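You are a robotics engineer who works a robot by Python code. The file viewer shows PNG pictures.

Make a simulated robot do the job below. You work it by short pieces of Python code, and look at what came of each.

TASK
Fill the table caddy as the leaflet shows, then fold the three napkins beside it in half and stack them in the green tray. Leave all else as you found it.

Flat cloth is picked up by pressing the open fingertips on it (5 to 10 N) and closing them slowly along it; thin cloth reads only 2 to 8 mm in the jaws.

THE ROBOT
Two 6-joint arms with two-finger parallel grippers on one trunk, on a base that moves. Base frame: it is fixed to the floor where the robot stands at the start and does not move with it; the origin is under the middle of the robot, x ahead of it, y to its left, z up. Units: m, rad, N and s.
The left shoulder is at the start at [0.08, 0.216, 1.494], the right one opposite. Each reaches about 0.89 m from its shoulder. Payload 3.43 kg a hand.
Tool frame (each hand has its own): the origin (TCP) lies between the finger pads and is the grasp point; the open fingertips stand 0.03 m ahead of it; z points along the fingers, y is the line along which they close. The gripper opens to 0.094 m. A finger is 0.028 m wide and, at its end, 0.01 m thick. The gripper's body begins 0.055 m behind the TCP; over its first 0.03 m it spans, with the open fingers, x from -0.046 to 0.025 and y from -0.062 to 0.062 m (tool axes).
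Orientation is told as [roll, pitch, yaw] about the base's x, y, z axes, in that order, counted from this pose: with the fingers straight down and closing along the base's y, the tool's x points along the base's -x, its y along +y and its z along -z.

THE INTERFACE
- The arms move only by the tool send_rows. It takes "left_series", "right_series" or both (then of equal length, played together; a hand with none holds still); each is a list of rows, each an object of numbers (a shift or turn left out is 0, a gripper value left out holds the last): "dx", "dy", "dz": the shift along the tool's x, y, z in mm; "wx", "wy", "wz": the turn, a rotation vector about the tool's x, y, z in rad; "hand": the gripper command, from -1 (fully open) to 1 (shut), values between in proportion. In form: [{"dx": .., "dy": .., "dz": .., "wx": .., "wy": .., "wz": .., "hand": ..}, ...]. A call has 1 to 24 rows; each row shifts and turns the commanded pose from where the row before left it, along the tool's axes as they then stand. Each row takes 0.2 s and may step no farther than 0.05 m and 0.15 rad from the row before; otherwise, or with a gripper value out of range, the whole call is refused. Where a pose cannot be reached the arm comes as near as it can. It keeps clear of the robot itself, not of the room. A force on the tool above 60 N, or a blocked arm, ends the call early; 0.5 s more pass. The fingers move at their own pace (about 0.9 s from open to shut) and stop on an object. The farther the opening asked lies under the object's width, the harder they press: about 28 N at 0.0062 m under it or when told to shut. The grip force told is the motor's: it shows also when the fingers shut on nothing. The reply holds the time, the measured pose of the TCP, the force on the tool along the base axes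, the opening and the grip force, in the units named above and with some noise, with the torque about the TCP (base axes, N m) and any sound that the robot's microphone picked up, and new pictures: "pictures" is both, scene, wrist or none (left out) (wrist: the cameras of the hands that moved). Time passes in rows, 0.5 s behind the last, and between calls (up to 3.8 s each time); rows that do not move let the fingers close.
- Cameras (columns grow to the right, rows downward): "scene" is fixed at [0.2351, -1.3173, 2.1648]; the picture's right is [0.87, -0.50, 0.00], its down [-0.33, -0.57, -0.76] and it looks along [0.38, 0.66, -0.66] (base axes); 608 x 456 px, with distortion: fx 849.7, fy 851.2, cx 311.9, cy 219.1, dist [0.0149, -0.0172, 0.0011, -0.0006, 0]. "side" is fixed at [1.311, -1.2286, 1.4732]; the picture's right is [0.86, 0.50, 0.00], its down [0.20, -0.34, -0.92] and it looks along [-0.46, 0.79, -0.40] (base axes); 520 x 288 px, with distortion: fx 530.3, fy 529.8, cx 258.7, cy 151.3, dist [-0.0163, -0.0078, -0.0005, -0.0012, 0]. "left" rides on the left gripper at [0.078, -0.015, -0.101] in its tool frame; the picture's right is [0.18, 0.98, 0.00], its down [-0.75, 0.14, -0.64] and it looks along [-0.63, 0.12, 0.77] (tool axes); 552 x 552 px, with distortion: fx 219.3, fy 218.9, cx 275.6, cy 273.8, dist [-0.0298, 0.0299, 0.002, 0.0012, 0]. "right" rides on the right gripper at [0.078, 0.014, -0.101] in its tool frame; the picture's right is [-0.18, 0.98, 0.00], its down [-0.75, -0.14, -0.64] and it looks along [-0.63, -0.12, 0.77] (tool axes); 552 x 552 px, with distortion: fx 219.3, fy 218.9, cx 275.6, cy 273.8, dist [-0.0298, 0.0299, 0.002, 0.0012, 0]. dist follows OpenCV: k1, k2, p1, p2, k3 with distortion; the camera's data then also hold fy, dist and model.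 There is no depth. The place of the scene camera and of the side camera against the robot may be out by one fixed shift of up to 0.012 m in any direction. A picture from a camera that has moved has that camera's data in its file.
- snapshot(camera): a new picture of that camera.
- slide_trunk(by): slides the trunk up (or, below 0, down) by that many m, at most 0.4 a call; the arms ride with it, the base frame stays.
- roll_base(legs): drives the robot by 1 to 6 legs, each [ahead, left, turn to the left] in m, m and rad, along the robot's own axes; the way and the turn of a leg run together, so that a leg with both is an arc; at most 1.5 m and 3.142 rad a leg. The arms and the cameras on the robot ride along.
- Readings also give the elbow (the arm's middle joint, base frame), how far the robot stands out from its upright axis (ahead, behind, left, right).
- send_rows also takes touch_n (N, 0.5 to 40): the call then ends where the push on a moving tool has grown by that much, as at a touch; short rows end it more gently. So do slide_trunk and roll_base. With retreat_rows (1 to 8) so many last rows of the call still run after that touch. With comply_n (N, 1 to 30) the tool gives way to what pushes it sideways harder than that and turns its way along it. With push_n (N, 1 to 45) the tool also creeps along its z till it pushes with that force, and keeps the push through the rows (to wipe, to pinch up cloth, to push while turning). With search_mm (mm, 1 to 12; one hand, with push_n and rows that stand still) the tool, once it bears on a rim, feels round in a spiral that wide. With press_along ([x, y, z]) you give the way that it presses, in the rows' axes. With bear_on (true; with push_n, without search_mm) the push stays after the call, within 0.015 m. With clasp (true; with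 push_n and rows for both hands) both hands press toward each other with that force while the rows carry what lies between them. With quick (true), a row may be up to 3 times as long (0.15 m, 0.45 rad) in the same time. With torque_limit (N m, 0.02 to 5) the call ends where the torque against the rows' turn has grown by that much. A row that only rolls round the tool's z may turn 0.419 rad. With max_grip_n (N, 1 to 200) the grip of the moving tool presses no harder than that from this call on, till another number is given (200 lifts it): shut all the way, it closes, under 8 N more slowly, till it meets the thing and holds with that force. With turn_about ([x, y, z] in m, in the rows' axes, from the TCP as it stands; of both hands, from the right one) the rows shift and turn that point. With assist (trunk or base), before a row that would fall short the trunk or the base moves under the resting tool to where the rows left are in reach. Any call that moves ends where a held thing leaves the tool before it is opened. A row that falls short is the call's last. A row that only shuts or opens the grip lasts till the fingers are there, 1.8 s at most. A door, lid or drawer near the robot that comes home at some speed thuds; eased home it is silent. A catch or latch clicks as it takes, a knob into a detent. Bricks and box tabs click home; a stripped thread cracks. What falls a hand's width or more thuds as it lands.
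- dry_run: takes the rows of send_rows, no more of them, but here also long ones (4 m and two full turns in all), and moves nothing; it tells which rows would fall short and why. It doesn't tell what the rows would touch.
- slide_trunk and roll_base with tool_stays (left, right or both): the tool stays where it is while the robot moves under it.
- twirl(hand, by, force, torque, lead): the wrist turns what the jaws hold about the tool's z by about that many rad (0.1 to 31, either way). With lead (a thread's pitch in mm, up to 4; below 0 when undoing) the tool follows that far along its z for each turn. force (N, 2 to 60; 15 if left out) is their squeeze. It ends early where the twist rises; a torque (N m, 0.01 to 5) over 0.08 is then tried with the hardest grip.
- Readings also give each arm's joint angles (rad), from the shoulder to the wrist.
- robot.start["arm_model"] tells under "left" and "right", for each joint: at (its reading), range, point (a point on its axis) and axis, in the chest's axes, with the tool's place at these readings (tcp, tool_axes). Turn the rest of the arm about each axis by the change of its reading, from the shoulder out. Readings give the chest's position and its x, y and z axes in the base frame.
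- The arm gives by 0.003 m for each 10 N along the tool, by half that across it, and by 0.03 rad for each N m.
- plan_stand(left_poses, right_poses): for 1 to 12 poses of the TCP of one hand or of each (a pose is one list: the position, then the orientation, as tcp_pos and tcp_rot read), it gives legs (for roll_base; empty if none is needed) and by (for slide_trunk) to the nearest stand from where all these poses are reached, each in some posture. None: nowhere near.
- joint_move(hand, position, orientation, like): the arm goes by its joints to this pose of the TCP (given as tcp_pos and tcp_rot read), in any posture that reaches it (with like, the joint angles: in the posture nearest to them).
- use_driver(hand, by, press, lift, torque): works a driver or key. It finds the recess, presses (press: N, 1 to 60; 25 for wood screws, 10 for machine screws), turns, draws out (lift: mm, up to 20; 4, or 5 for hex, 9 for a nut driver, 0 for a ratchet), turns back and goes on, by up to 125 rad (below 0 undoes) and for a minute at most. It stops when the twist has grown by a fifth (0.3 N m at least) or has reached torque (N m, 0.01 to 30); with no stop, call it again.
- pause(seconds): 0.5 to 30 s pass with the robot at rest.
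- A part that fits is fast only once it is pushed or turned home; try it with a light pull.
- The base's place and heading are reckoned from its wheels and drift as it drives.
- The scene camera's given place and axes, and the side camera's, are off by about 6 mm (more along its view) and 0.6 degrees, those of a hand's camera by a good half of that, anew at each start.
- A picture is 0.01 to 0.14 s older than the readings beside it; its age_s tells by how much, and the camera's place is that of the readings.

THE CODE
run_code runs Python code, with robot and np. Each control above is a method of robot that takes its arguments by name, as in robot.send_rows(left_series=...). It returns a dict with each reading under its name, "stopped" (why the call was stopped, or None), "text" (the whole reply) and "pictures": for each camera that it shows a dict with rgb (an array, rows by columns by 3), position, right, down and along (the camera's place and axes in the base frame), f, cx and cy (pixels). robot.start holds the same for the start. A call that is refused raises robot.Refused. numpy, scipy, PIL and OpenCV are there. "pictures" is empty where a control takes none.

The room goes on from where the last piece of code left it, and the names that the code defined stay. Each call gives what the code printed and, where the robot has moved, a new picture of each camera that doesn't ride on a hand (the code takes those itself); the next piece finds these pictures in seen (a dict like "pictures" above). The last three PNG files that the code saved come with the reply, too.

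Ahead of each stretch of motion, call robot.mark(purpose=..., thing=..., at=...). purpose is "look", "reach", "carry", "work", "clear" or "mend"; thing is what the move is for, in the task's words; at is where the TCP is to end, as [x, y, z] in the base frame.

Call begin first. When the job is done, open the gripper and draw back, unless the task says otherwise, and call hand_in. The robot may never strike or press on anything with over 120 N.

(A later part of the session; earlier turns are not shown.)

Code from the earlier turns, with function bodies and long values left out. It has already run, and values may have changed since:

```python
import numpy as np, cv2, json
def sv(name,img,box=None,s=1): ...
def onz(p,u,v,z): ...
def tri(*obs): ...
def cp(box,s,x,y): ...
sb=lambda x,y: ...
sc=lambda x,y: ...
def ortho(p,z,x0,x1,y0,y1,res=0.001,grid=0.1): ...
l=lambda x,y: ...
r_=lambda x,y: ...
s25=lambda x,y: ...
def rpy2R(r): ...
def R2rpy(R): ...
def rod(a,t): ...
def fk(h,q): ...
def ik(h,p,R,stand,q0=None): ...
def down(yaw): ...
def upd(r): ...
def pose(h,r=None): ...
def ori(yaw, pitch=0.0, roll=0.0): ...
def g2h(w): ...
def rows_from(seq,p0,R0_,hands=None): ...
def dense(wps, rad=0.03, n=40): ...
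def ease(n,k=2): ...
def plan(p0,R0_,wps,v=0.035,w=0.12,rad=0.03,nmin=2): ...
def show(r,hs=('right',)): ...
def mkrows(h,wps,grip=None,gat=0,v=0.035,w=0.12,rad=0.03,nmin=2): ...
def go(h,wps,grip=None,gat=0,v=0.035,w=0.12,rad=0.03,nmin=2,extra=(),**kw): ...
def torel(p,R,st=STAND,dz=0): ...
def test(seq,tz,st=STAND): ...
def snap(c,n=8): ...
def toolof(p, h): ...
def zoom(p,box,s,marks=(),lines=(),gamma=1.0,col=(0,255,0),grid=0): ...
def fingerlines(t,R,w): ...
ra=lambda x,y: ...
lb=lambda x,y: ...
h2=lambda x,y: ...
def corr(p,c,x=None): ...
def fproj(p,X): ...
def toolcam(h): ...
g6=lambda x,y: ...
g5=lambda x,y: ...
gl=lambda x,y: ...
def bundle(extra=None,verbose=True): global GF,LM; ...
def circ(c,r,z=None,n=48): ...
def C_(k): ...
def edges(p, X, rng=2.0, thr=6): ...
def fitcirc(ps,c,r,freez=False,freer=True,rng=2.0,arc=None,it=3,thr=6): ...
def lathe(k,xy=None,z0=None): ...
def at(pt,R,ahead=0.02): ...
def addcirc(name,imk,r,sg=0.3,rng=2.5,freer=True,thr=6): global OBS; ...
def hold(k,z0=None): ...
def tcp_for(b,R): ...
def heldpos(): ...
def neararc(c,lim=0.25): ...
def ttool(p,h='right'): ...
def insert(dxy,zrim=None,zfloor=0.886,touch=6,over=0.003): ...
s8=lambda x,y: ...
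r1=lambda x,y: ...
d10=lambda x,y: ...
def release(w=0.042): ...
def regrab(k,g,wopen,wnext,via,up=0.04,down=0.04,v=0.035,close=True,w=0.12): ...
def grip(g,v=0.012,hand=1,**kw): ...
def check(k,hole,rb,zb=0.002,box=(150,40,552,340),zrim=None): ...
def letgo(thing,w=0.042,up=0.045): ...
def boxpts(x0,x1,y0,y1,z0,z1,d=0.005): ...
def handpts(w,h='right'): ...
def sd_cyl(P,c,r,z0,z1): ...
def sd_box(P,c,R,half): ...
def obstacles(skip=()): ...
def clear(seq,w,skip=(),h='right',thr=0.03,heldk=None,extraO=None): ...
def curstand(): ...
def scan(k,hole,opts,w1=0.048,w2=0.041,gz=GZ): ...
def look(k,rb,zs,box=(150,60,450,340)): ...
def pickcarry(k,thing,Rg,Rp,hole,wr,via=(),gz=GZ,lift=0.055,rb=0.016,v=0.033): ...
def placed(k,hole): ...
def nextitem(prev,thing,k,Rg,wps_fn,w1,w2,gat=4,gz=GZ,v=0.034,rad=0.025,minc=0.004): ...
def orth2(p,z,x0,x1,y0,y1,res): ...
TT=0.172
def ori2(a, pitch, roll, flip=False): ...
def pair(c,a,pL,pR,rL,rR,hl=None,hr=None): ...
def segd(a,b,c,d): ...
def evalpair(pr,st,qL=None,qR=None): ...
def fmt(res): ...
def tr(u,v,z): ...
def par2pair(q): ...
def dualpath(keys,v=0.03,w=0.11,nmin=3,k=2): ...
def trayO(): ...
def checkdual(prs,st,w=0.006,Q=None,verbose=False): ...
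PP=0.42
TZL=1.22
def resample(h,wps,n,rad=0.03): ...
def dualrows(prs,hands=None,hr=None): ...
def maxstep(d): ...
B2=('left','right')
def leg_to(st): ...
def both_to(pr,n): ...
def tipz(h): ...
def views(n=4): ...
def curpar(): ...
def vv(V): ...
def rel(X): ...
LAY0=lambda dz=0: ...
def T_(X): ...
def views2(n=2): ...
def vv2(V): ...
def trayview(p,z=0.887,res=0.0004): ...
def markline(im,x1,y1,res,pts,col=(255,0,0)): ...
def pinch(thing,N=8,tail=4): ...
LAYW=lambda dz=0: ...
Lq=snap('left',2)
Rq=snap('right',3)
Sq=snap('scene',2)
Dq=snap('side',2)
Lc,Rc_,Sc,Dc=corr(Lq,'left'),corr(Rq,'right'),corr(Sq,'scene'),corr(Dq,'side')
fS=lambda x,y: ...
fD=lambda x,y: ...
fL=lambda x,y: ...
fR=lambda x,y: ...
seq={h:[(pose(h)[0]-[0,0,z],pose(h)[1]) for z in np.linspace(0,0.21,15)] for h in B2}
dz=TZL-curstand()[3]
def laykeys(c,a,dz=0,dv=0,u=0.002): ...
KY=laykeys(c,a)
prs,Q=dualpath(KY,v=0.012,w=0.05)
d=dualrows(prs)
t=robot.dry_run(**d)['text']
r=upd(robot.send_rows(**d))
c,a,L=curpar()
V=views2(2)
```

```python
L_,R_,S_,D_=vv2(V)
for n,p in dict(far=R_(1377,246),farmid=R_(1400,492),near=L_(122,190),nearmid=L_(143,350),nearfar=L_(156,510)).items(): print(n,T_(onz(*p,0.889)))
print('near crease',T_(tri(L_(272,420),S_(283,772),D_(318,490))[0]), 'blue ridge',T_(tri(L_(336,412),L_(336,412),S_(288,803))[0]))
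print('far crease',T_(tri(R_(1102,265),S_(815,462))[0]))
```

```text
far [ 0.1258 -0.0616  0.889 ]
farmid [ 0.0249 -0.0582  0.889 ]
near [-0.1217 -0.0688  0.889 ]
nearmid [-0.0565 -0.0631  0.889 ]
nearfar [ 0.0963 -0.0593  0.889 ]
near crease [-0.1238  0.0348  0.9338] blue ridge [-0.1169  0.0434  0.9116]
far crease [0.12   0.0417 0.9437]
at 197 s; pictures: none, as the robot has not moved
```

```python
c,a,L=curpar()
KF=[[*c,a,PP,0.66,-0.6,0,0],[*tr(0.002,0.046,0.918),TT,PP,0.675,-0.6,0,0],[*tr(0.002,0.058,0.911),TT,PP,0.69,-0.6,0,0]]
prs,Q=dualpath(KF,v=0.008,w=0.05); print(len(prs)); checkdual(prs,curstand(),0.004); checkdual(prs[-1:],curstand(),0.016)
d=dualrows(prs); t=robot.dry_run(**d)['text']; print(maxstep(d),t[:300])
```

```text
6
  errL,errR,gap,q4L,q4R,q6,q7R [0.    0.    0.118 0.714 0.398 1.258 2.779]
  L {('finger', 'table'): (0.0148, 5), ('finger', 'tray'): (0.0041, 5)} R {('finger', 'table'): (0.0181, 5), ('finger', 'tray'): (0.014, 5), ('body', 'tray'): (0.0254, 5)}
  errL,errR,gap,q4L,q4R,q6,q7R [0.    0.    0.12  0.714 0.398 1.249 2.701]
  L {('finger', 'table'): (0.0114, 0), ('finger', 'tray'): (-0.0012, 0)} R {('finger', 'table'): (0.0181, 0), ('finger', 'tray'): (0.008, 0), ('body', 'tray'): (0.0254, 0)}
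[np.float64(7.782), np.float64(0.008)] every row is in reach
at 197 s; pictures: scene, side
```

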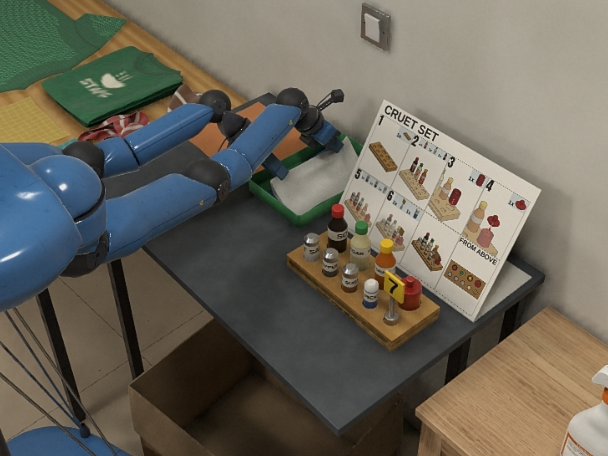

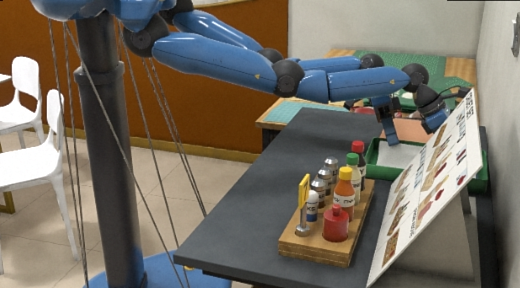

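```python
for rl,z,v in((-0.45,0.912,0.058),(-0.40,0.912,0.058),(-0.45,0.915,0.058),(-0.35,0.912,0.058),(-0.45,0.912,0.056)):
    print(rl,z,v); checkdual([par2pair([*tr(0.001,v,z),TT,PP,0.69,rl,0,0])],curstand(),0.014)
```

```text
-0.45 0.912 0.058
  errL,errR,gap,q4L,q4R,q6,q7R [0.    0.    0.101 0.729 0.431 1.288 2.706]
  L {('finger', 'table'): (0.0146, 0), ('finger', 'tray'): (0.003, 0)} R {('finger', 'table'): (0.0191, 0), ('finger', 'tray'): (0.009, 0), ('body', 'tray'): (0.0264, 0)}
-0.4 0.912 0.058
    0 L 0.000 q4 0.72 q6 -1.30 q7 0.22 | R 0.000 q4 0.43 q6 -0.96 q7 -2.71 | gap 0.094
  errL,errR,gap,q4L,q4R,q6,q7R [0.    0.    0.094 0.723 0.431 1.297 2.706]
  L {('finger', 'table'): (0.0152, 0), ('finger', 'tray'): (0.004, 0)} R {('finger', 'table'): (0.0191, 0), ('finger', 'tray'): (0.009, 0), ('body', 'tray'): (0.0264, 0)}
-0.45 0.915 0.058
  errL,errR,gap,q4L,q4R,q6,q7R [0.    0.    0.1   0.735 0.447 1.296 2.71 ]
  L {('finger', 'table'): (0.0176, 0), ('finger', 'tray'): (0.0043, 0)} R {('finger', 'table'): (0.0221, 0), ('finger', 'tray'): (0.0091, 0), ('body', 'tray'): (0.0294, 0)}
-0.35 0.912 0.058
    0 L 0.000 q4 0.71 q6 -1.30 q7 0.23 | R 0.000 q4 0.43 q6 -0.96 q7 -2.71 | gap 0.087
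  errL,errR,gap,q4L,q4R,q6,q7R [0.    0.    0.087 0.713 0.431 1.304 2.706]
  L {('finger', 'table'): (0.0159, 0), ('finger', 'tray'): (0.0049, 0)} R {('finger', 'table'): (0.0191, 0), ('finger', 'tray'): (0.009, 0), ('body', 'tray'): (0.0264, 0)}
-0.45 0.912 0.056
  errL,errR,gap,q4L,q4R,q6,q7R [0.    0.    0.1   0.726 0.449 1.286 2.713]
  L {('finger', 'table'): (0.0146, 0), ('finger', 'tray'): (0.0048, 0)} R {('finger', 'table'): (0.0191, 0), ('finger', 'tray'): (0.011, 0), ('body', 'tray'): (0.0264, 0)}
at 197 s; pictures: none, as the robot has not moved
```

```python
KF=[[*c,a,PP,0.66,-0.6,0,0],[*tr(0.0015,0.046,0.919),TT,PP,0.675,-0.54,0,0],[*tr(0.001,0.058,0.913),TT,PP,0.69,-0.47,0,0]]
prs,Q=dualpath(KF,v=0.008,w=0.05); print(len(prs)); checkdual(prs,curstand(),0.004)
d=dualrows(prs); t=robot.dry_run(**d)['text']; print(maxstep(d),t[:300]); assert t.startswith('every row')
robot.mark(purpose='work',thing='white napkin',at=list(prs[-1][1][0]))
r=upd(robot.send_rows(**d)); show(r,B2); c,a,L=curpar(); print(T_(c),a,L)
V=views2(2)
```

```text
6
  errL,errR,gap,q4L,q4R,q6,q7R [0.    0.    0.103 0.724 0.437 1.287 2.779]
  L {('finger', 'table'): (0.0176, 5), ('finger', 'tray'): (0.008, 5)} R {('finger', 'table'): (0.0201, 5), ('finger', 'tray'): (0.014, 5), ('body', 'tray'): (0.0274, 5)}
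[np.float64(7.487), np.float64(0.035)] every row is in reach
t 198.9 stopped None
left [0.9434, 0.1048, 0.9345] [-0.503, -0.373, 0.368] F [2.6, 0.4, 1.9] w 0.0023 g 3.2
right [1.1089, 0.1224, 0.9319] [0.005, 0.691, -2.962] F [-0.4, -1.5, -1.1] w 0.002 g 3.9
  | left joints allow a turn about the tool's z of: [3.142, -0.524]
  | right joints allow a turn about the tool's z of: [5.585, -0.175]
  | stops so far: 1
[0.0011 0.0582 0.9134] 0.16779017762811935 0.1718287359127862
at 199 s; pictures: scene, side, a.png, b.png, c.png
```

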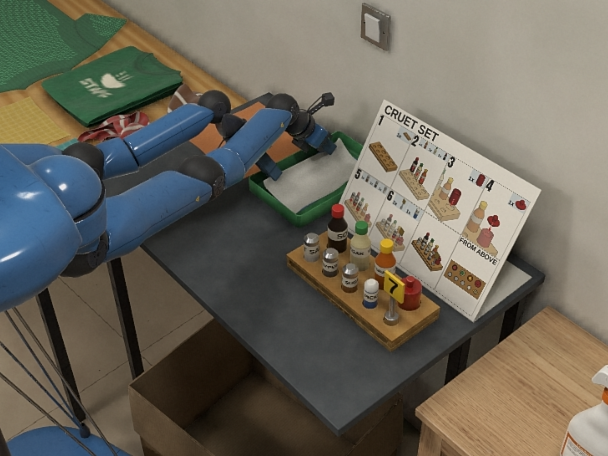

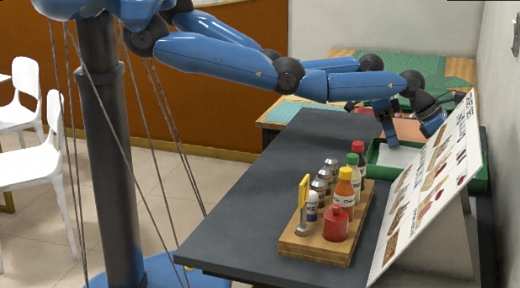

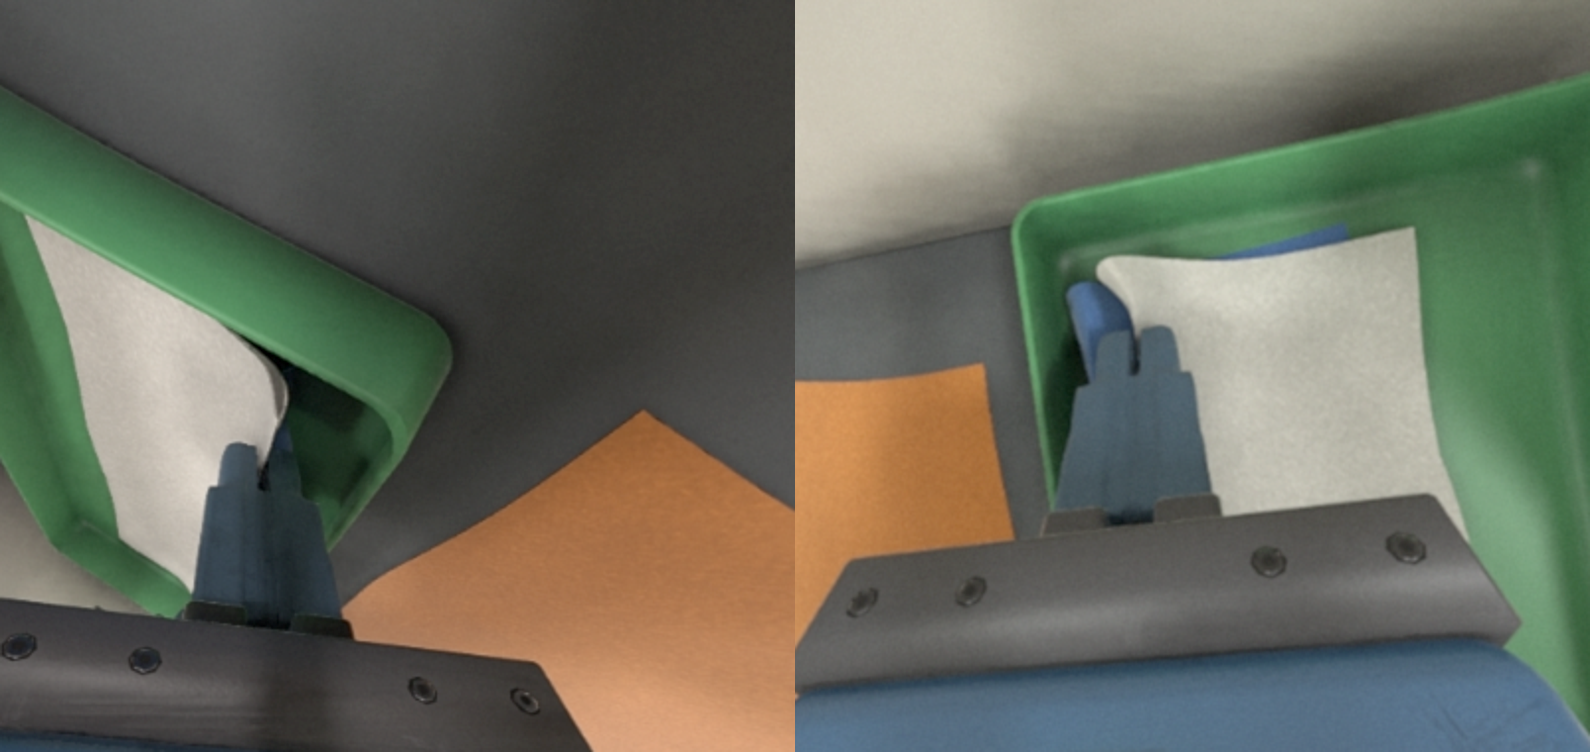

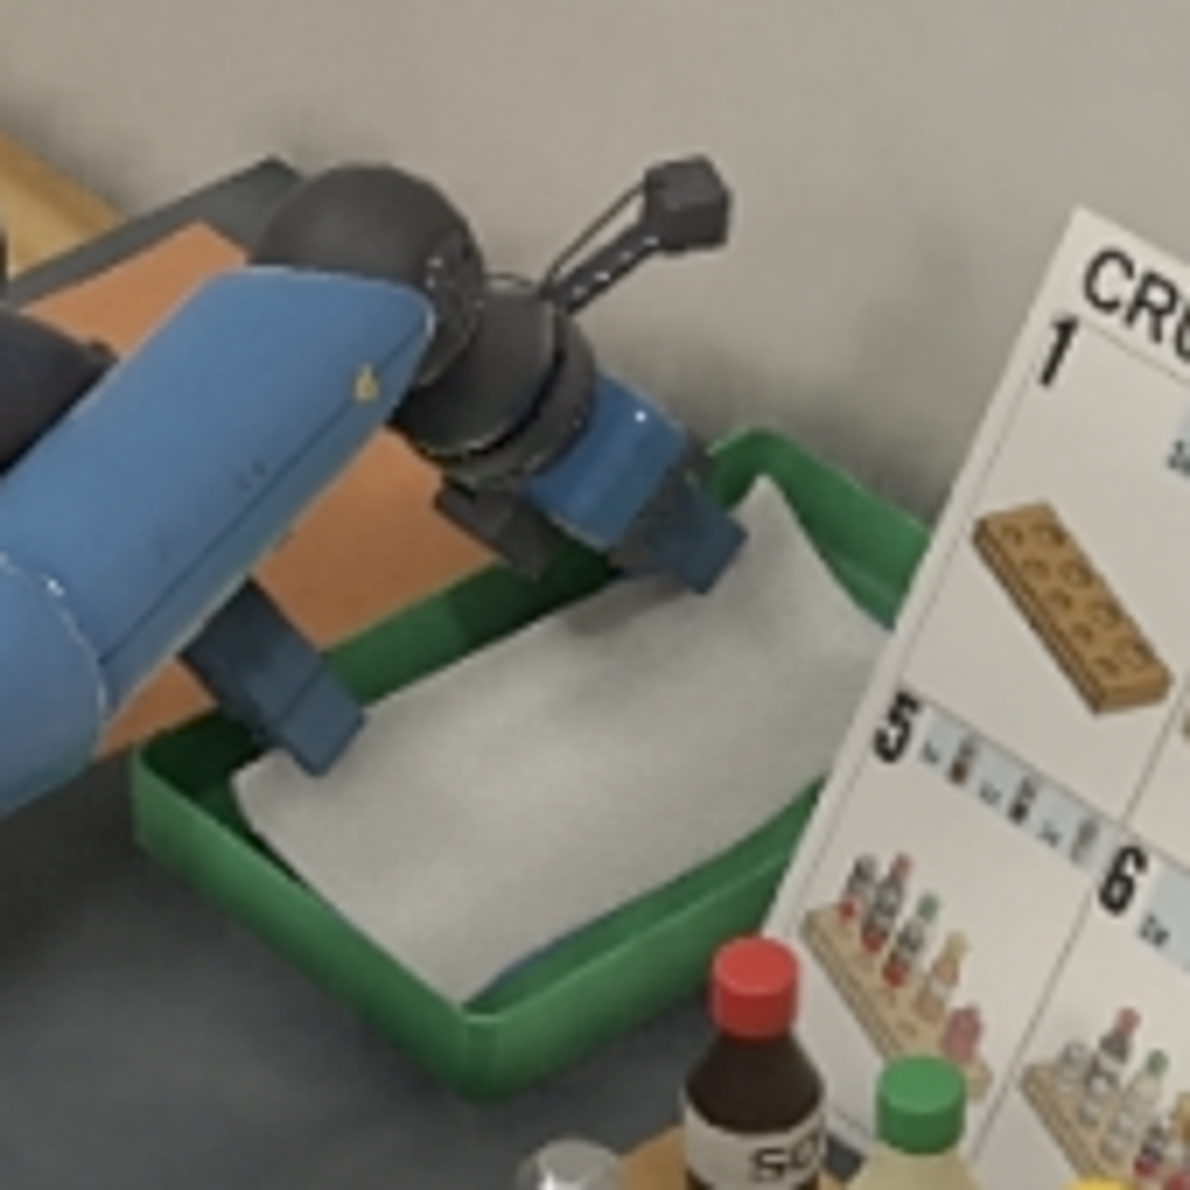

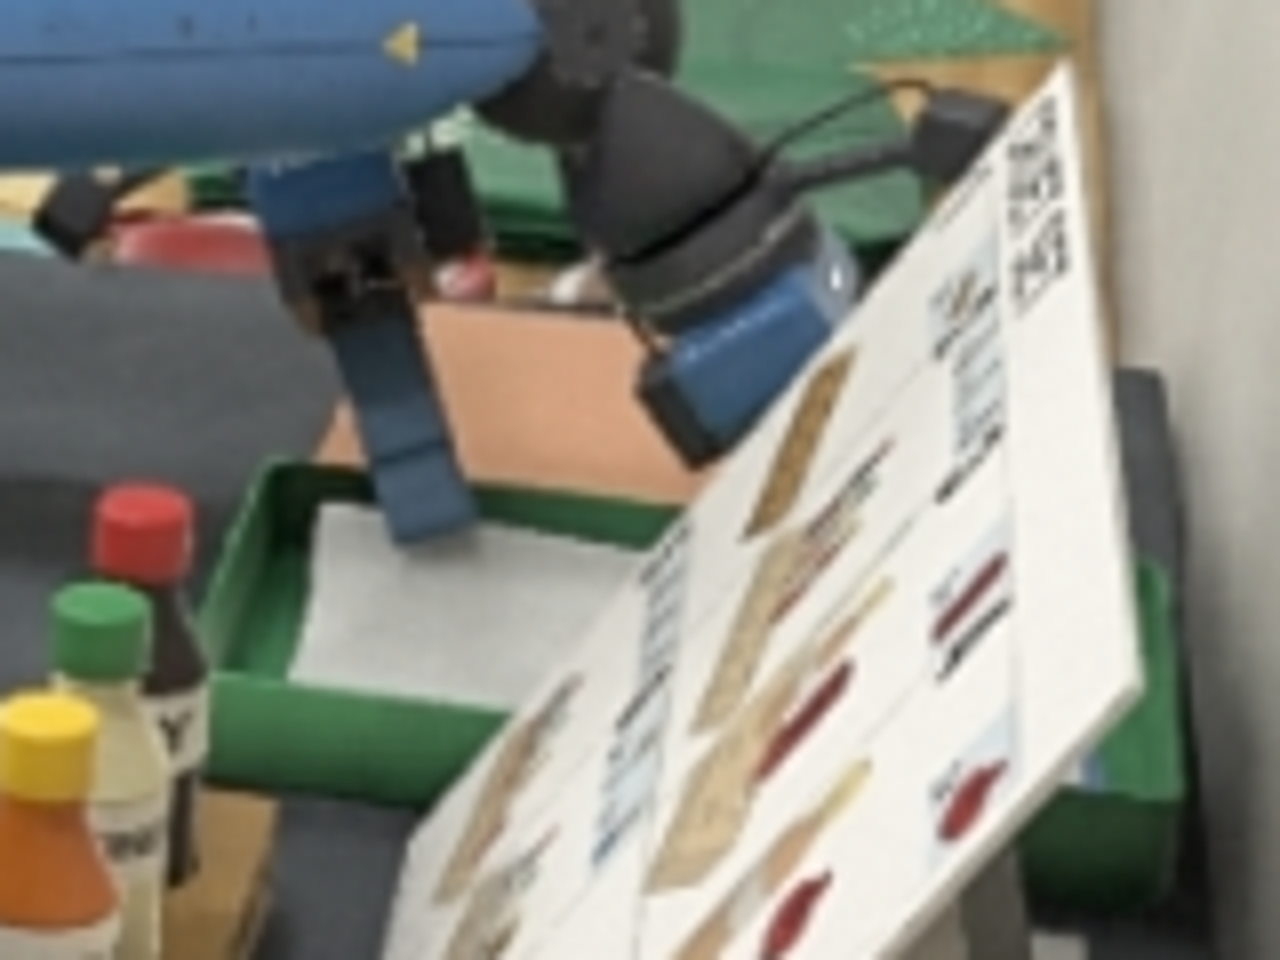

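```python
NO=np.array([(0.838,0.403),(0.878,0.160),(1.127,0.20),(1.087,0.444)])
print([T_(np.r_[p,0.882]) for p in NO])
def dragpair(u,vL,vR,z,pL,pR,aL=TT,aR=TT):
    out=[]
    for v,p,a,fl in((vL,pL,aL,False),(vR,pR,aR,True)):
        R=ori2(a,p,0,fl); edge=np.array([-0.014 if fl else 0.014,0,0.03]); out.append((tr(u,v,z)-R@edge,R))
    return tuple(out)
s0=curstand()
for tz in(1.22,1.33,1.40,1.43):
    st=(*s0[:3],tz)
    for p in(0.42,0.55,0.7):
        print(tz,p)
        for u in(-0.125,-0.375): print('    ',u,fmt(evalpair(dragpair(u,0.34,0.175,0.882,p,p),st)))
```

```text
[array([-0.1497,  0.3807,  0.882 ]), array([-0.1519,  0.1344,  0.882 ]), array([0.1003, 0.1312, 0.882 ]), array([0.1026, 0.3785, 0.882 ])]
1.22 0.42
     -0.125 L 0.000 q4 0.96 q6 -1.48 q7 -0.16 | R 0.000 q4 1.20 q6 -1.67 q7 -2.58 | gap 0.163
     -0.375 L 0.002 q4 2.12 q6 -2.01 q7 -0.20 | R 0.017 q4 2.01 q6 -2.01 q7 -2.40 | gap 0.165
1.22 0.55
     -0.125 L 0.000 q4 1.14 q6 -1.42 q7 -0.16 | R 0.000 q4 1.31 q6 -1.60 q7 -2.57 | gap 0.163
     -0.375 L 0.000 q4 2.19 q6 -1.89 q7 -0.21 | R 0.000 q4 2.03 q6 -2.01 q7 -2.41 | gap 0.162
1.22 0.7
     -0.125 L 0.000 q4 1.29 q6 -1.31 q7 -0.17 | R 0.000 q4 1.41 q6 -1.49 q7 -2.54 | gap 0.163
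     -0.375 L 0.000 q4 2.26 q6 -1.71 q7 -0.22 | R 0.000 q4 2.06 q6 -1.89 q7 -2.38 | gap 0.161
1.33 0.42
     -0.125 L 0.000 q4 0.67 q6 -1.16 q7 -0.18 | R 0.000 q4 0.98 q6 -1.39 q7 -2.51 | gap 0.163
     -0.375 L 0.000 q4 1.95 q6 -1.68 q7 -0.24 | R 0.000 q4 1.83 q6 -1.80 q7 -2.28 | gap 0.160
1.33 0.55
     -0.125 L 0.000 q4 0.89 q6 -1.12 q7 -0.19 | R 0.000 q4 1.10 q6 -1.32 q7 -2.47 | gap 0.163
     -0.375 L 0.000 q4 2.01 q6 -1.54 q7 -0.26 | R 0.000 q4 1.85 q6 -1.72 q7 -2.24 | gap 0.159
1.33 0.7
     -0.125 L 0.000 q4 1.05 q6 -1.02 q7 -0.22 | R 0.000 q4 1.19 q6 -1.22 q7 -2.41 | gap 0.162
     -0.375 L 0.000 q4 2.05 q6 -1.35 q7 -0.30 | R 0.000 q4 1.86 q6 -1.62 q7 -2.18 | gap 0.158
1.4 0.42
     -0.125 L 0.008 q4 0.22 q6 -0.80 q7 -0.22 | R 0.000 q4 0.72 q6 -1.15 q7 -2.45 | gap 0.163
     -0.375 L 0.000 q4 1.79 q6 -1.47 q7 -0.27 | R 0.000 q4 1.67 q6 -1.61 q7 -2.21 | gap 0.159
1.4 0.55
     -0.125 L 0.000 q4 0.54 q6 -0.84 q7 -0.23 | R 0.000 q4 0.86 q6 -1.11 q7 -2.39 | gap 0.163
     -0.375 L 0.000 q4 1.84 q6 -1.32 q7 -0.30 | R 0.000 q4 1.69 q6 -1.53 q7 -2.15 | gap 0.158
1.4 0.7
     -0.125 L 0.000 q4 0.77 q6 -0.77 q7 -0.26 | R 0.000 q4 0.96 q6 -1.02 q7 -2.30 | gap 0.162
     -0.375 L 0.000 q4 1.87 q6 -1.13 q7 -0.35 | R 0.000 q4 1.68 q6 -1.45 q7 -2.05 | gap 0.157
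1.43 0.42
     -0.125 L 0.020 q4 0.22 q6 -0.73 q7 -0.22 | R 0.000 q4 0.51 q6 -1.01 q7 -2.40 | gap 0.162
     -0.375 L 0.000 q4 1.71 q6 -1.38 q7 -0.28 | R 0.000 q4 1.59 q6 -1.52 q7 -2.18 | gap 0.159
1.43 0.55
     -0.125 L 0.005 q4 0.22 q6 -0.62 q7 -0.28 | R 0.000 q4 0.71 q6 -0.99 q7 -2.34 | gap 0.163
     -0.375 L 0.000 q4 1.76 q6 -1.23 q7 -0.31 | R 0.000 q4 1.60 q6 -1.45 q7 -2.10 | gap 0.158
1.43 0.7
     -0.125 L 0.000 q4 0.56 q6 -0.63 q7 -0.31 | R 0.000 q4 0.81 q6 -0.92 q7 -2.23 | gap 0.162
     -0.375 L 0.000 q4 1.78 q6 -1.04 q7 -0.38 | R 0.000 q4 1.59 q6 -1.37 q7 -2.00 | gap 0.157
at 199 s; pictures: none, as the robot has not moved
```

```python
TZO=1.39; st=(*s0[:3],TZO)
for u,dv in((-0.125,0),(-0.375,-0.015)): print(u,fmt(evalpair(dragpair(u,0.335+dv,0.175+dv,0.882,0.53,0.5),st)))
co=tr(-0.025-0.25,0.256-0.015,0); print(co)
for z,rl,rr in((0.892,0,0),(0.93,0,0.05),(0.95,0,0.14),(1.025,0.12,0.42),(1.025,0.16,0.46)): print(z,fmt(evalpair(par2pair([co[0],co[1],z,TT-np.pi/2,PP,PP,rl,rr,0]),st)))
c,a,L=curpar()
K0=[*c,a,PP,0.69,-0.47,0,0]; K1=[*tr(-0.002,0.056,0.935),TT,PP,0.68,-0.48,0.0,0.0]; K2=[*tr(-0.025,0.058,0.965),TT-0.02,PP,0.64,-0.46,0.0,0.0]
prs,Q=dualpath([K0,K1,K2],v=0.018,w=0.08); print(len(prs)); checkdual(prs,curstand(),0.015)
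cur=(pose('left'),pose('right')); prs=[cur,cur]+prs
d=dualrows(prs,[g2h(0.015)]+[None]*(len(prs)-1)); print(maxstep(d)); print(robot.dry_run(**d)['text'][:300])
```

```text
-0.125 L 0.000 q4 0.59 q6 -0.90 q7 -0.21 | R 0.000 q4 0.86 q6 -1.16 q7 -2.43 | gap 0.159
-0.375 L 0.000 q4 1.88 q6 -1.37 q7 -0.23 | R 0.000 q4 1.75 q6 -1.59 q7 -2.21 | gap 0.157
[0.73849448 0.24393581 0.        ]
0.892 L 0.000 q4 0.86 q6 -1.70 q7 -1.87 | R 0.000 q4 0.78 q6 -1.83 q7 -0.80 | gap 0.157
0.93 L 0.000 q4 0.99 q6 -1.82 q7 -1.82 | R 0.000 q4 0.98 q6 -1.95 q7 -0.83 | gap 0.157
0.95 L 0.000 q4 1.05 q6 -1.87 q7 -1.80 | R 0.000 q4 1.12 q6 -1.98 q7 -0.83 | gap 0.154
1.025 L 0.000 q4 1.34 q6 -2.00 q7 -1.73 | R 0.008 q4 1.44 q6 -2.01 q7 -0.86 | gap 0.146
1.025 L 0.000 q4 1.38 q6 -1.98 q7 -1.74 | R 0.003 q4 1.45 q6 -2.01 q7 -0.85 | gap 0.145
6
    3 L 0.000 q4 0.93 q6 -1.44 q7 0.27 | R 0.000 q4 0.71 q6 -1.20 q7 -2.76 | gap 0.100
    4 L 0.000 q4 0.99 q6 -1.49 q7 0.28 | R 0.000 q4 0.77 q6 -1.26 q7 -2.76 | gap 0.099
    5 L 0.000 q4 1.02 q6 -1.51 q7 0.28 | R 0.000 q4 0.80 q6 -1.29 q7 -2.76 | gap 0.099
  errL,errR,gap,q4L,q4R,q6,q7R [0.    0.    0.099 0.743 0.466 1.509 2.762]
  L {('finger', 'table'): (0.0204, 0), ('finger', 'tray'): (0.0051, 0)} R {('finger', 'table'): (0.0255, 0), ('finger', 'tray'): (0.0102, 0)}
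[np.float64(15.192), np.float64(0.017)]
every row is in reach
at 199 s; pictures: scene, side
```

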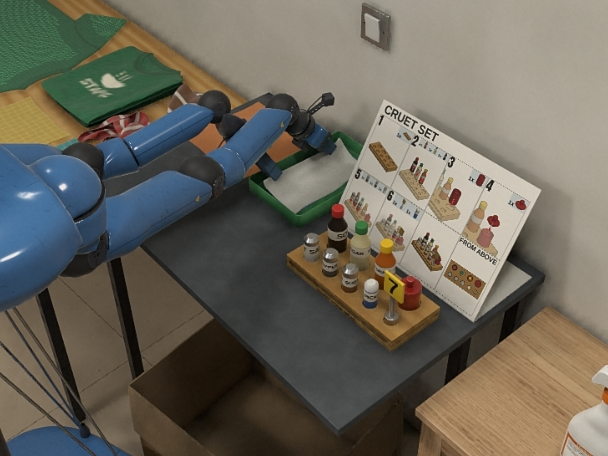

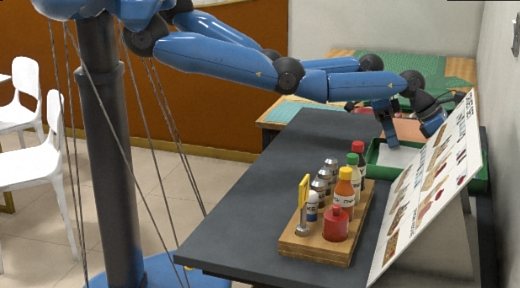

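```python
K1=[*tr(-0.002,0.056,0.935),TT-0.005,PP,0.68,-0.49,0.0,0.0]; K2=[*tr(-0.025,0.058,0.965),TT-0.05,PP,0.64,-0.49,0.0,0.0]
prs,Q=dualpath([K0,K1,K2],v=0.018,w=0.08); checkdual(prs,curstand(),0.015); prs=[cur,cur]+prs
d=dualrows(prs,[g2h(0.015)]+[None]*(len(prs)-1)); t=robot.dry_run(**d)['text']; assert t.startswith('every row'),t
robot.mark(purpose='clear',thing='white napkin',at=list(prs[-1][1][0]))
r=upd(robot.send_rows(**d)); show(r,B2)
V=views2(2)
```

```text
errL,errR,gap,q4L,q4R,q6,q7R [0.    0.    0.103 0.742 0.465 1.506 2.744]
  L {('finger', 'table'): (0.0204, 0), ('finger', 'tray'): (0.0049, 0)} R {('finger', 'table'): (0.0255, 0), ('finger', 'tray'): (0.0103, 0)}
t 201.5 stopped None
left [0.9174, 0.1053, 0.9842] [-0.527, -0.368, 0.328] F [0.0, 1.6, 0.7] w 0.0152 g 0.2
right [1.0844, 0.1154, 0.985] [0.0, 0.646, -3.023] F [3.1, 1.0, -2.6] w 0.0152 g 0.1
  | left joints allow a turn about the tool's z of: [3.142, -0.524]
  | right joints allow a turn about the tool's z of: [5.585, -0.175]
  | stops so far: 1
at 202 s; pictures: scene, side, a.png, b.png, c.png
```

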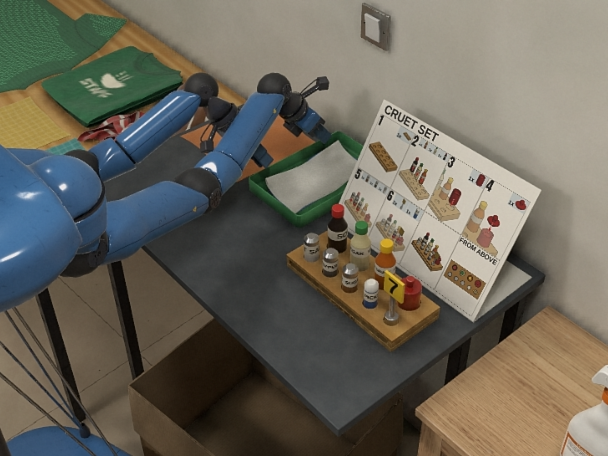

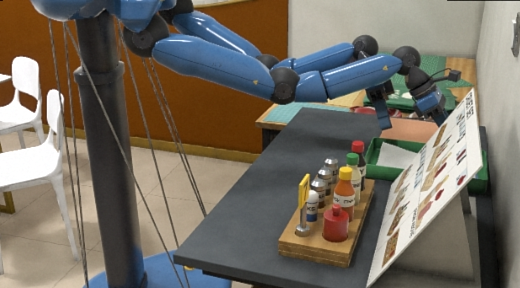

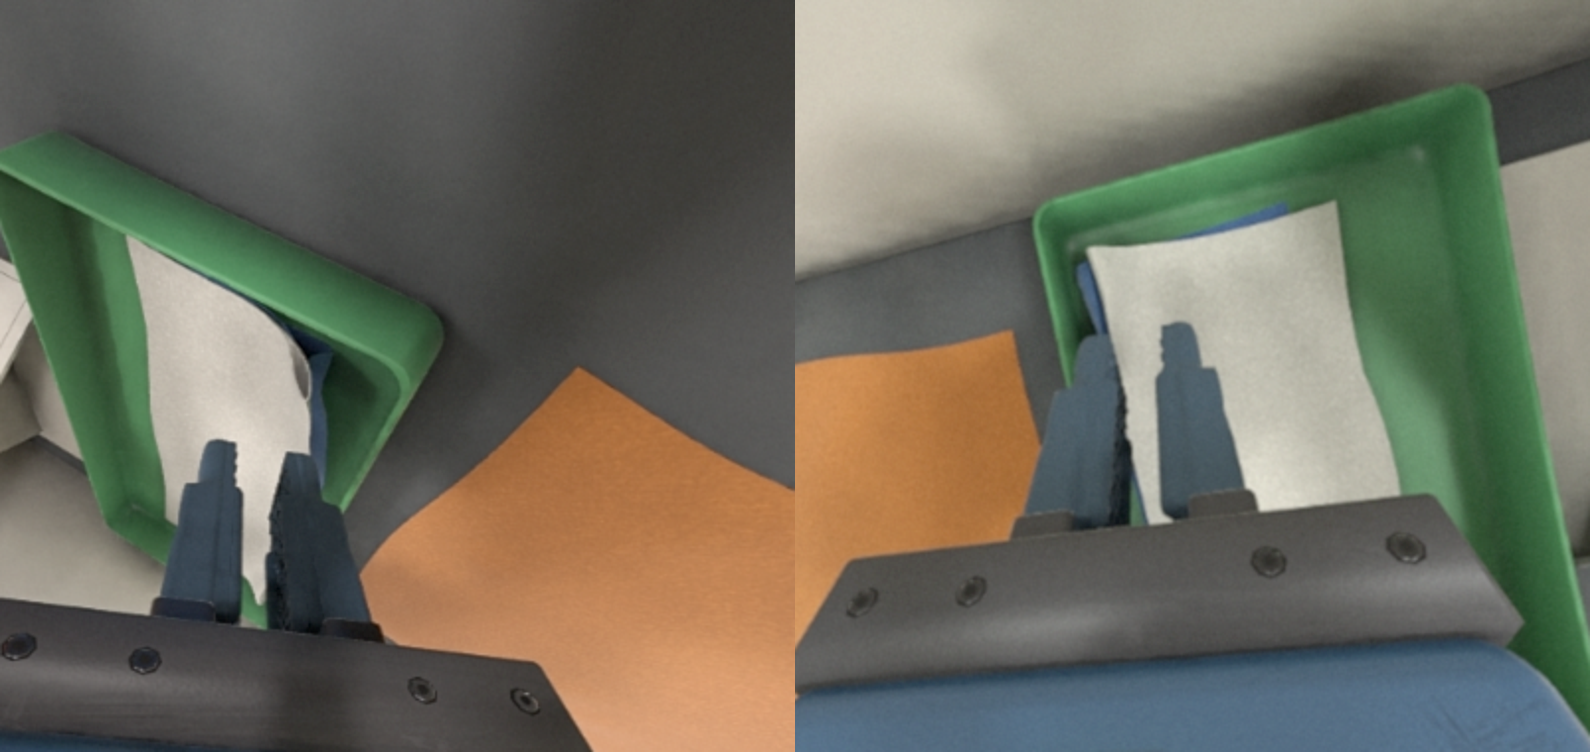

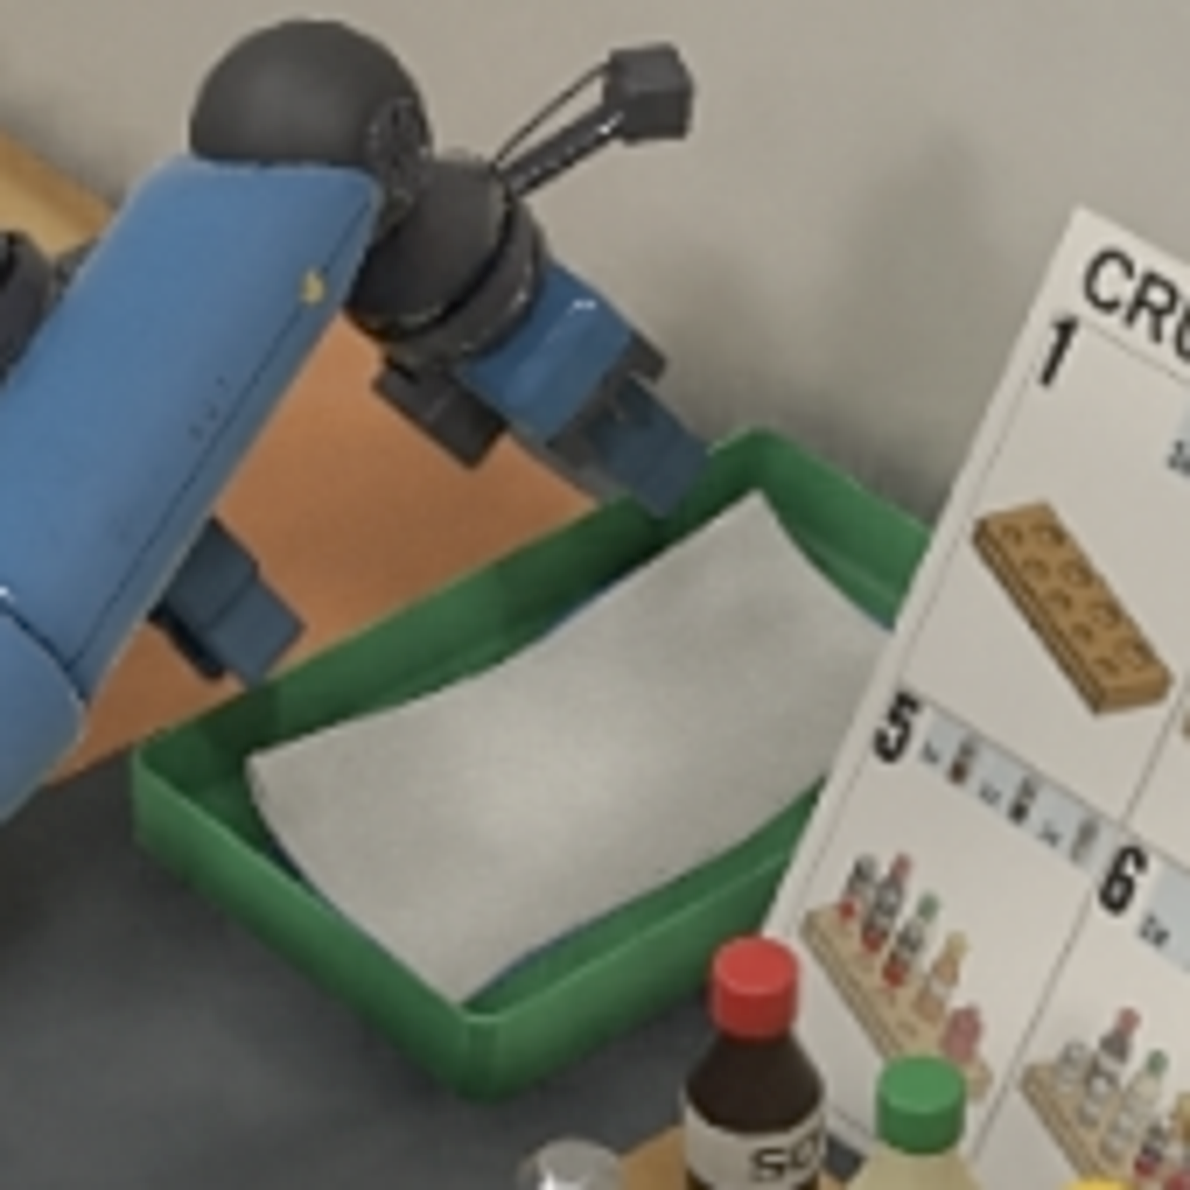

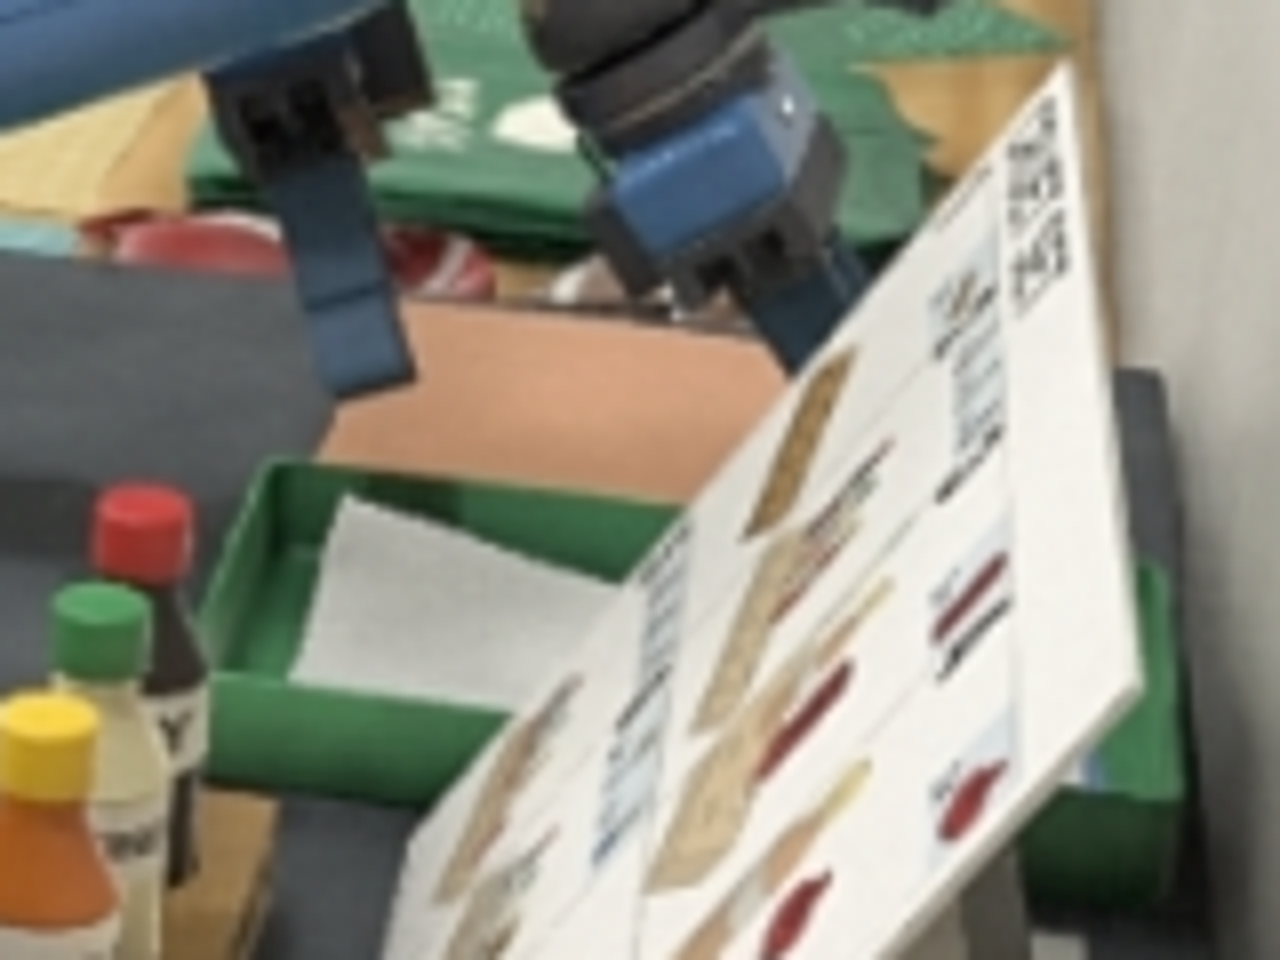

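```python
L_,R_,S_,D_=vv2(V)
X,e=tri(L_(307,403),S_(248,760),D_(346,493)); print('white near corner',T_(X),e)
X,e=tri(R_(1088,247),S_(757,491)); print('white far corner',T_(X),e)
print('blue vertex',T_(onz(*L_(332,353),0.887)))
Lh=snap('left',8)
sv('a.png',zoom(Lh,(250,130,350,260),9,gamma=0.6))
```

```text
white near corner [-0.1185  0.0602  0.9225] [0.0007, 0.0014, 0.0012]
white far corner [0.1244 0.075  0.9109] [0.0006, 0.0006]
blue vertex [-0.1158  0.0533  0.887 ]
at 202 s; pictures: a.png
```

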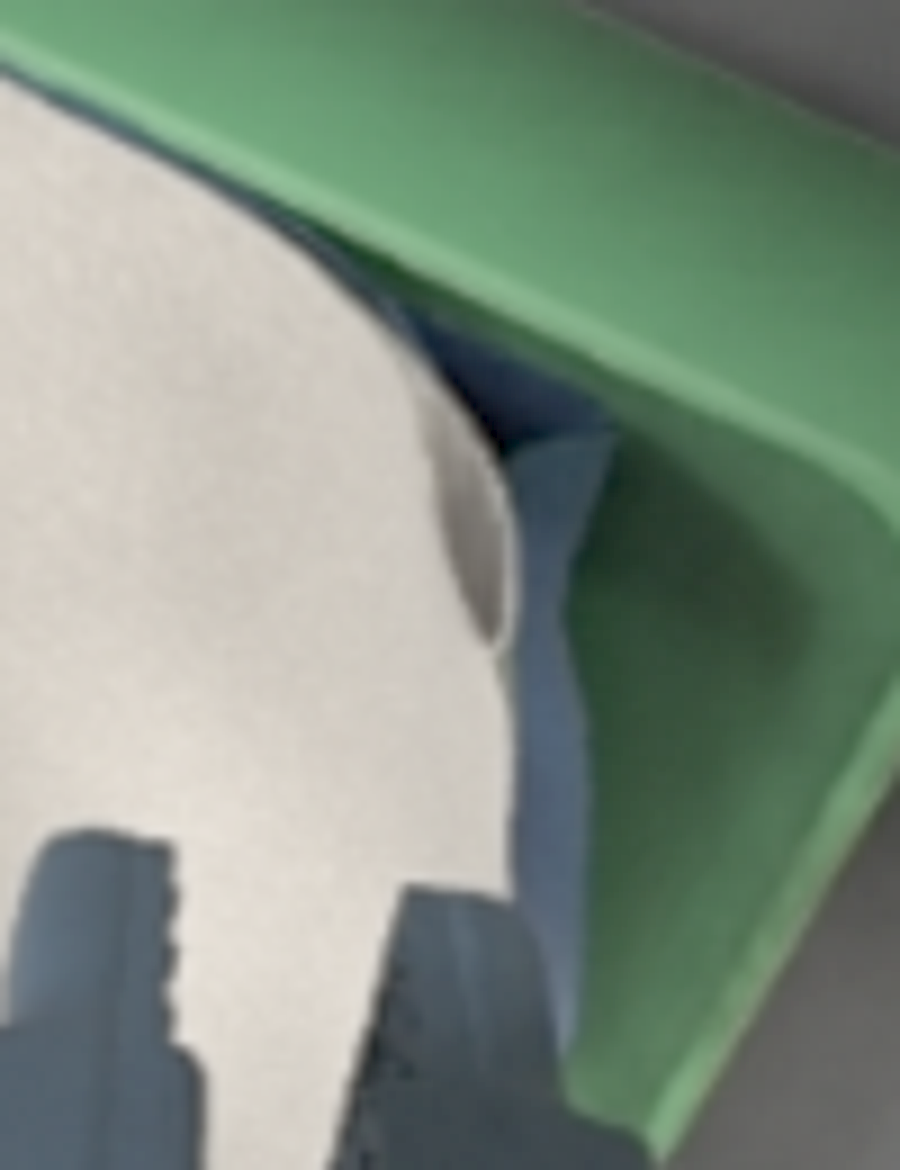

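```python
TZO=1.395; dz=TZO-curstand()[3]
robot.mark(purpose='clear',thing='white napkin',at=list(pose('right')[0]+[0,0,dz]))
r=upd(robot.slide_trunk(by=float(dz))); show(r,B2); st=curstand(); print(st)
Lq=snap('left',3); Rq=snap('right',3); Sq=snap('scene',3)
sv('a.png',np.hstack([trayview(corr(q,c_),0.892) for q,c_ in((Lq,'left'),(Rq,'right'))]))
sv('b.png',np.hstack([markline(orth2(corr(q,c_),0.882,0.80,1.16,0.12,0.48,0.0005),1.16,0.48,0.0005,NO) for q,c_ in((Lq,'left'),(Sq,'scene'))]))
D0_=dragpair(-0.122,0.335,0.175,0.895,0.55,0.5); D1_=dragpair(-0.122,0.335,0.175,0.93,0.55,0.5)
n=13
prs=list(zip(resample('left',[D1_[0],D0_[0]],n),resample('right',[D1_[1],D0_[1]],n))); checkdual(prs,st,0.015,verbose=True)
d=dualrows(prs); print(maxstep(d),robot.dry_run(**d)['text'][:300])
```

```text
t 204.2 stopped None
left [0.9178, 0.1048, 1.157] [-0.527, -0.367, 0.328] F [-1.0, 0.1, 0.0] w 0.0152 g 0.0
right [1.0855, 0.115, 1.1577] [0.0, 0.644, -3.023] F [1.2, 0.8, -4.1] w 0.0152 g 0.1
  | stops so far: 1
(0.2306, -0.0836, np.float64(0.4997457671421533), 1.3931)
    0 L 0.000 q4 1.01 q6 -1.51 q7 0.23 | R 0.000 q4 0.82 q6 -1.30 q7 -2.72 | gap 0.106
    1 L 0.000 q4 1.02 q6 -1.50 q7 0.20 | R 0.000 q4 0.86 q6 -1.32 q7 -2.71 | gap 0.111
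    2 L 0.000 q4 1.04 q6 -1.48 q7 0.15 | R 0.000 q4 0.92 q6 -1.34 q7 -2.69 | gap 0.119
    3 L 0.000 q4 1.05 q6 -1.46 q7 0.11 | R 0.000 q4 0.96 q6 -1.35 q7 -2.67 | gap 0.118
    4 L 0.000 q4 1.04 q6 -1.43 q7 0.06 | R 0.000 q4 0.99 q6 -1.35 q7 -2.65 | gap 0.119
    5 L 0.000 q4 1.03 q6 -1.39 q7 0.01 | R 0.000 q4 1.02 q6 -1.36 q7 -2.63 | gap 0.121
    6 L 0.000 q4 1.01 q6 -1.34 q7 -0.03 | R 0.000 q4 1.03 q6 -1.35 q7 -2.60 | gap 0.126
    7 L 0.000 q4 0.98 q6 -1.29 q7 -0.08 | R 0.000 q4 1.04 q6 -1.34 q7 -2.57 | gap 0.132
    8 L 0.000 q4 0.94 q6 -1.22 q7 -0.12 | R 0.000 q4 1.03 q6 -1.33 q7 -2.54 | gap 0.140
    9 L 0.000 q4 0.89 q6 -1.14 q7 -0.16 | R 0.000 q4 1.02 q6 -1.32 q7 -2.51 | gap 0.150
    10 L 0.000 q4 0.82 q6 -1.06 q7 -0.19 | R 0.000 q4 0.98 q6 -1.28 q7 -2.47 | gap 0.158
    11 L 0.000 q4 0.72 q6 -0.98 q7 -0.20 | R 0.000 q4 0.92 q6 -1.22 q7 -2.45 | gap 0.160
    12 L 0.000 q4 0.66 q6 -0.93 q7 -0.21 | R 0.000 q4 0.88 q6 -1.19 q7 -2.44 | gap 0.160
  errL,errR,gap,q4L,q4R,q6,q7R [0.    0.    0.106 0.659 0.819 1.506 2.721]
  L {('finger', 'table'): (0.0149, 12)} R {('finger', 'table'): (0.0149, 12)}
[np.float64(32.961), np.float64(0.052)] every row is in reach
at 204 s; pictures: scene, side, a.png, b.png
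```

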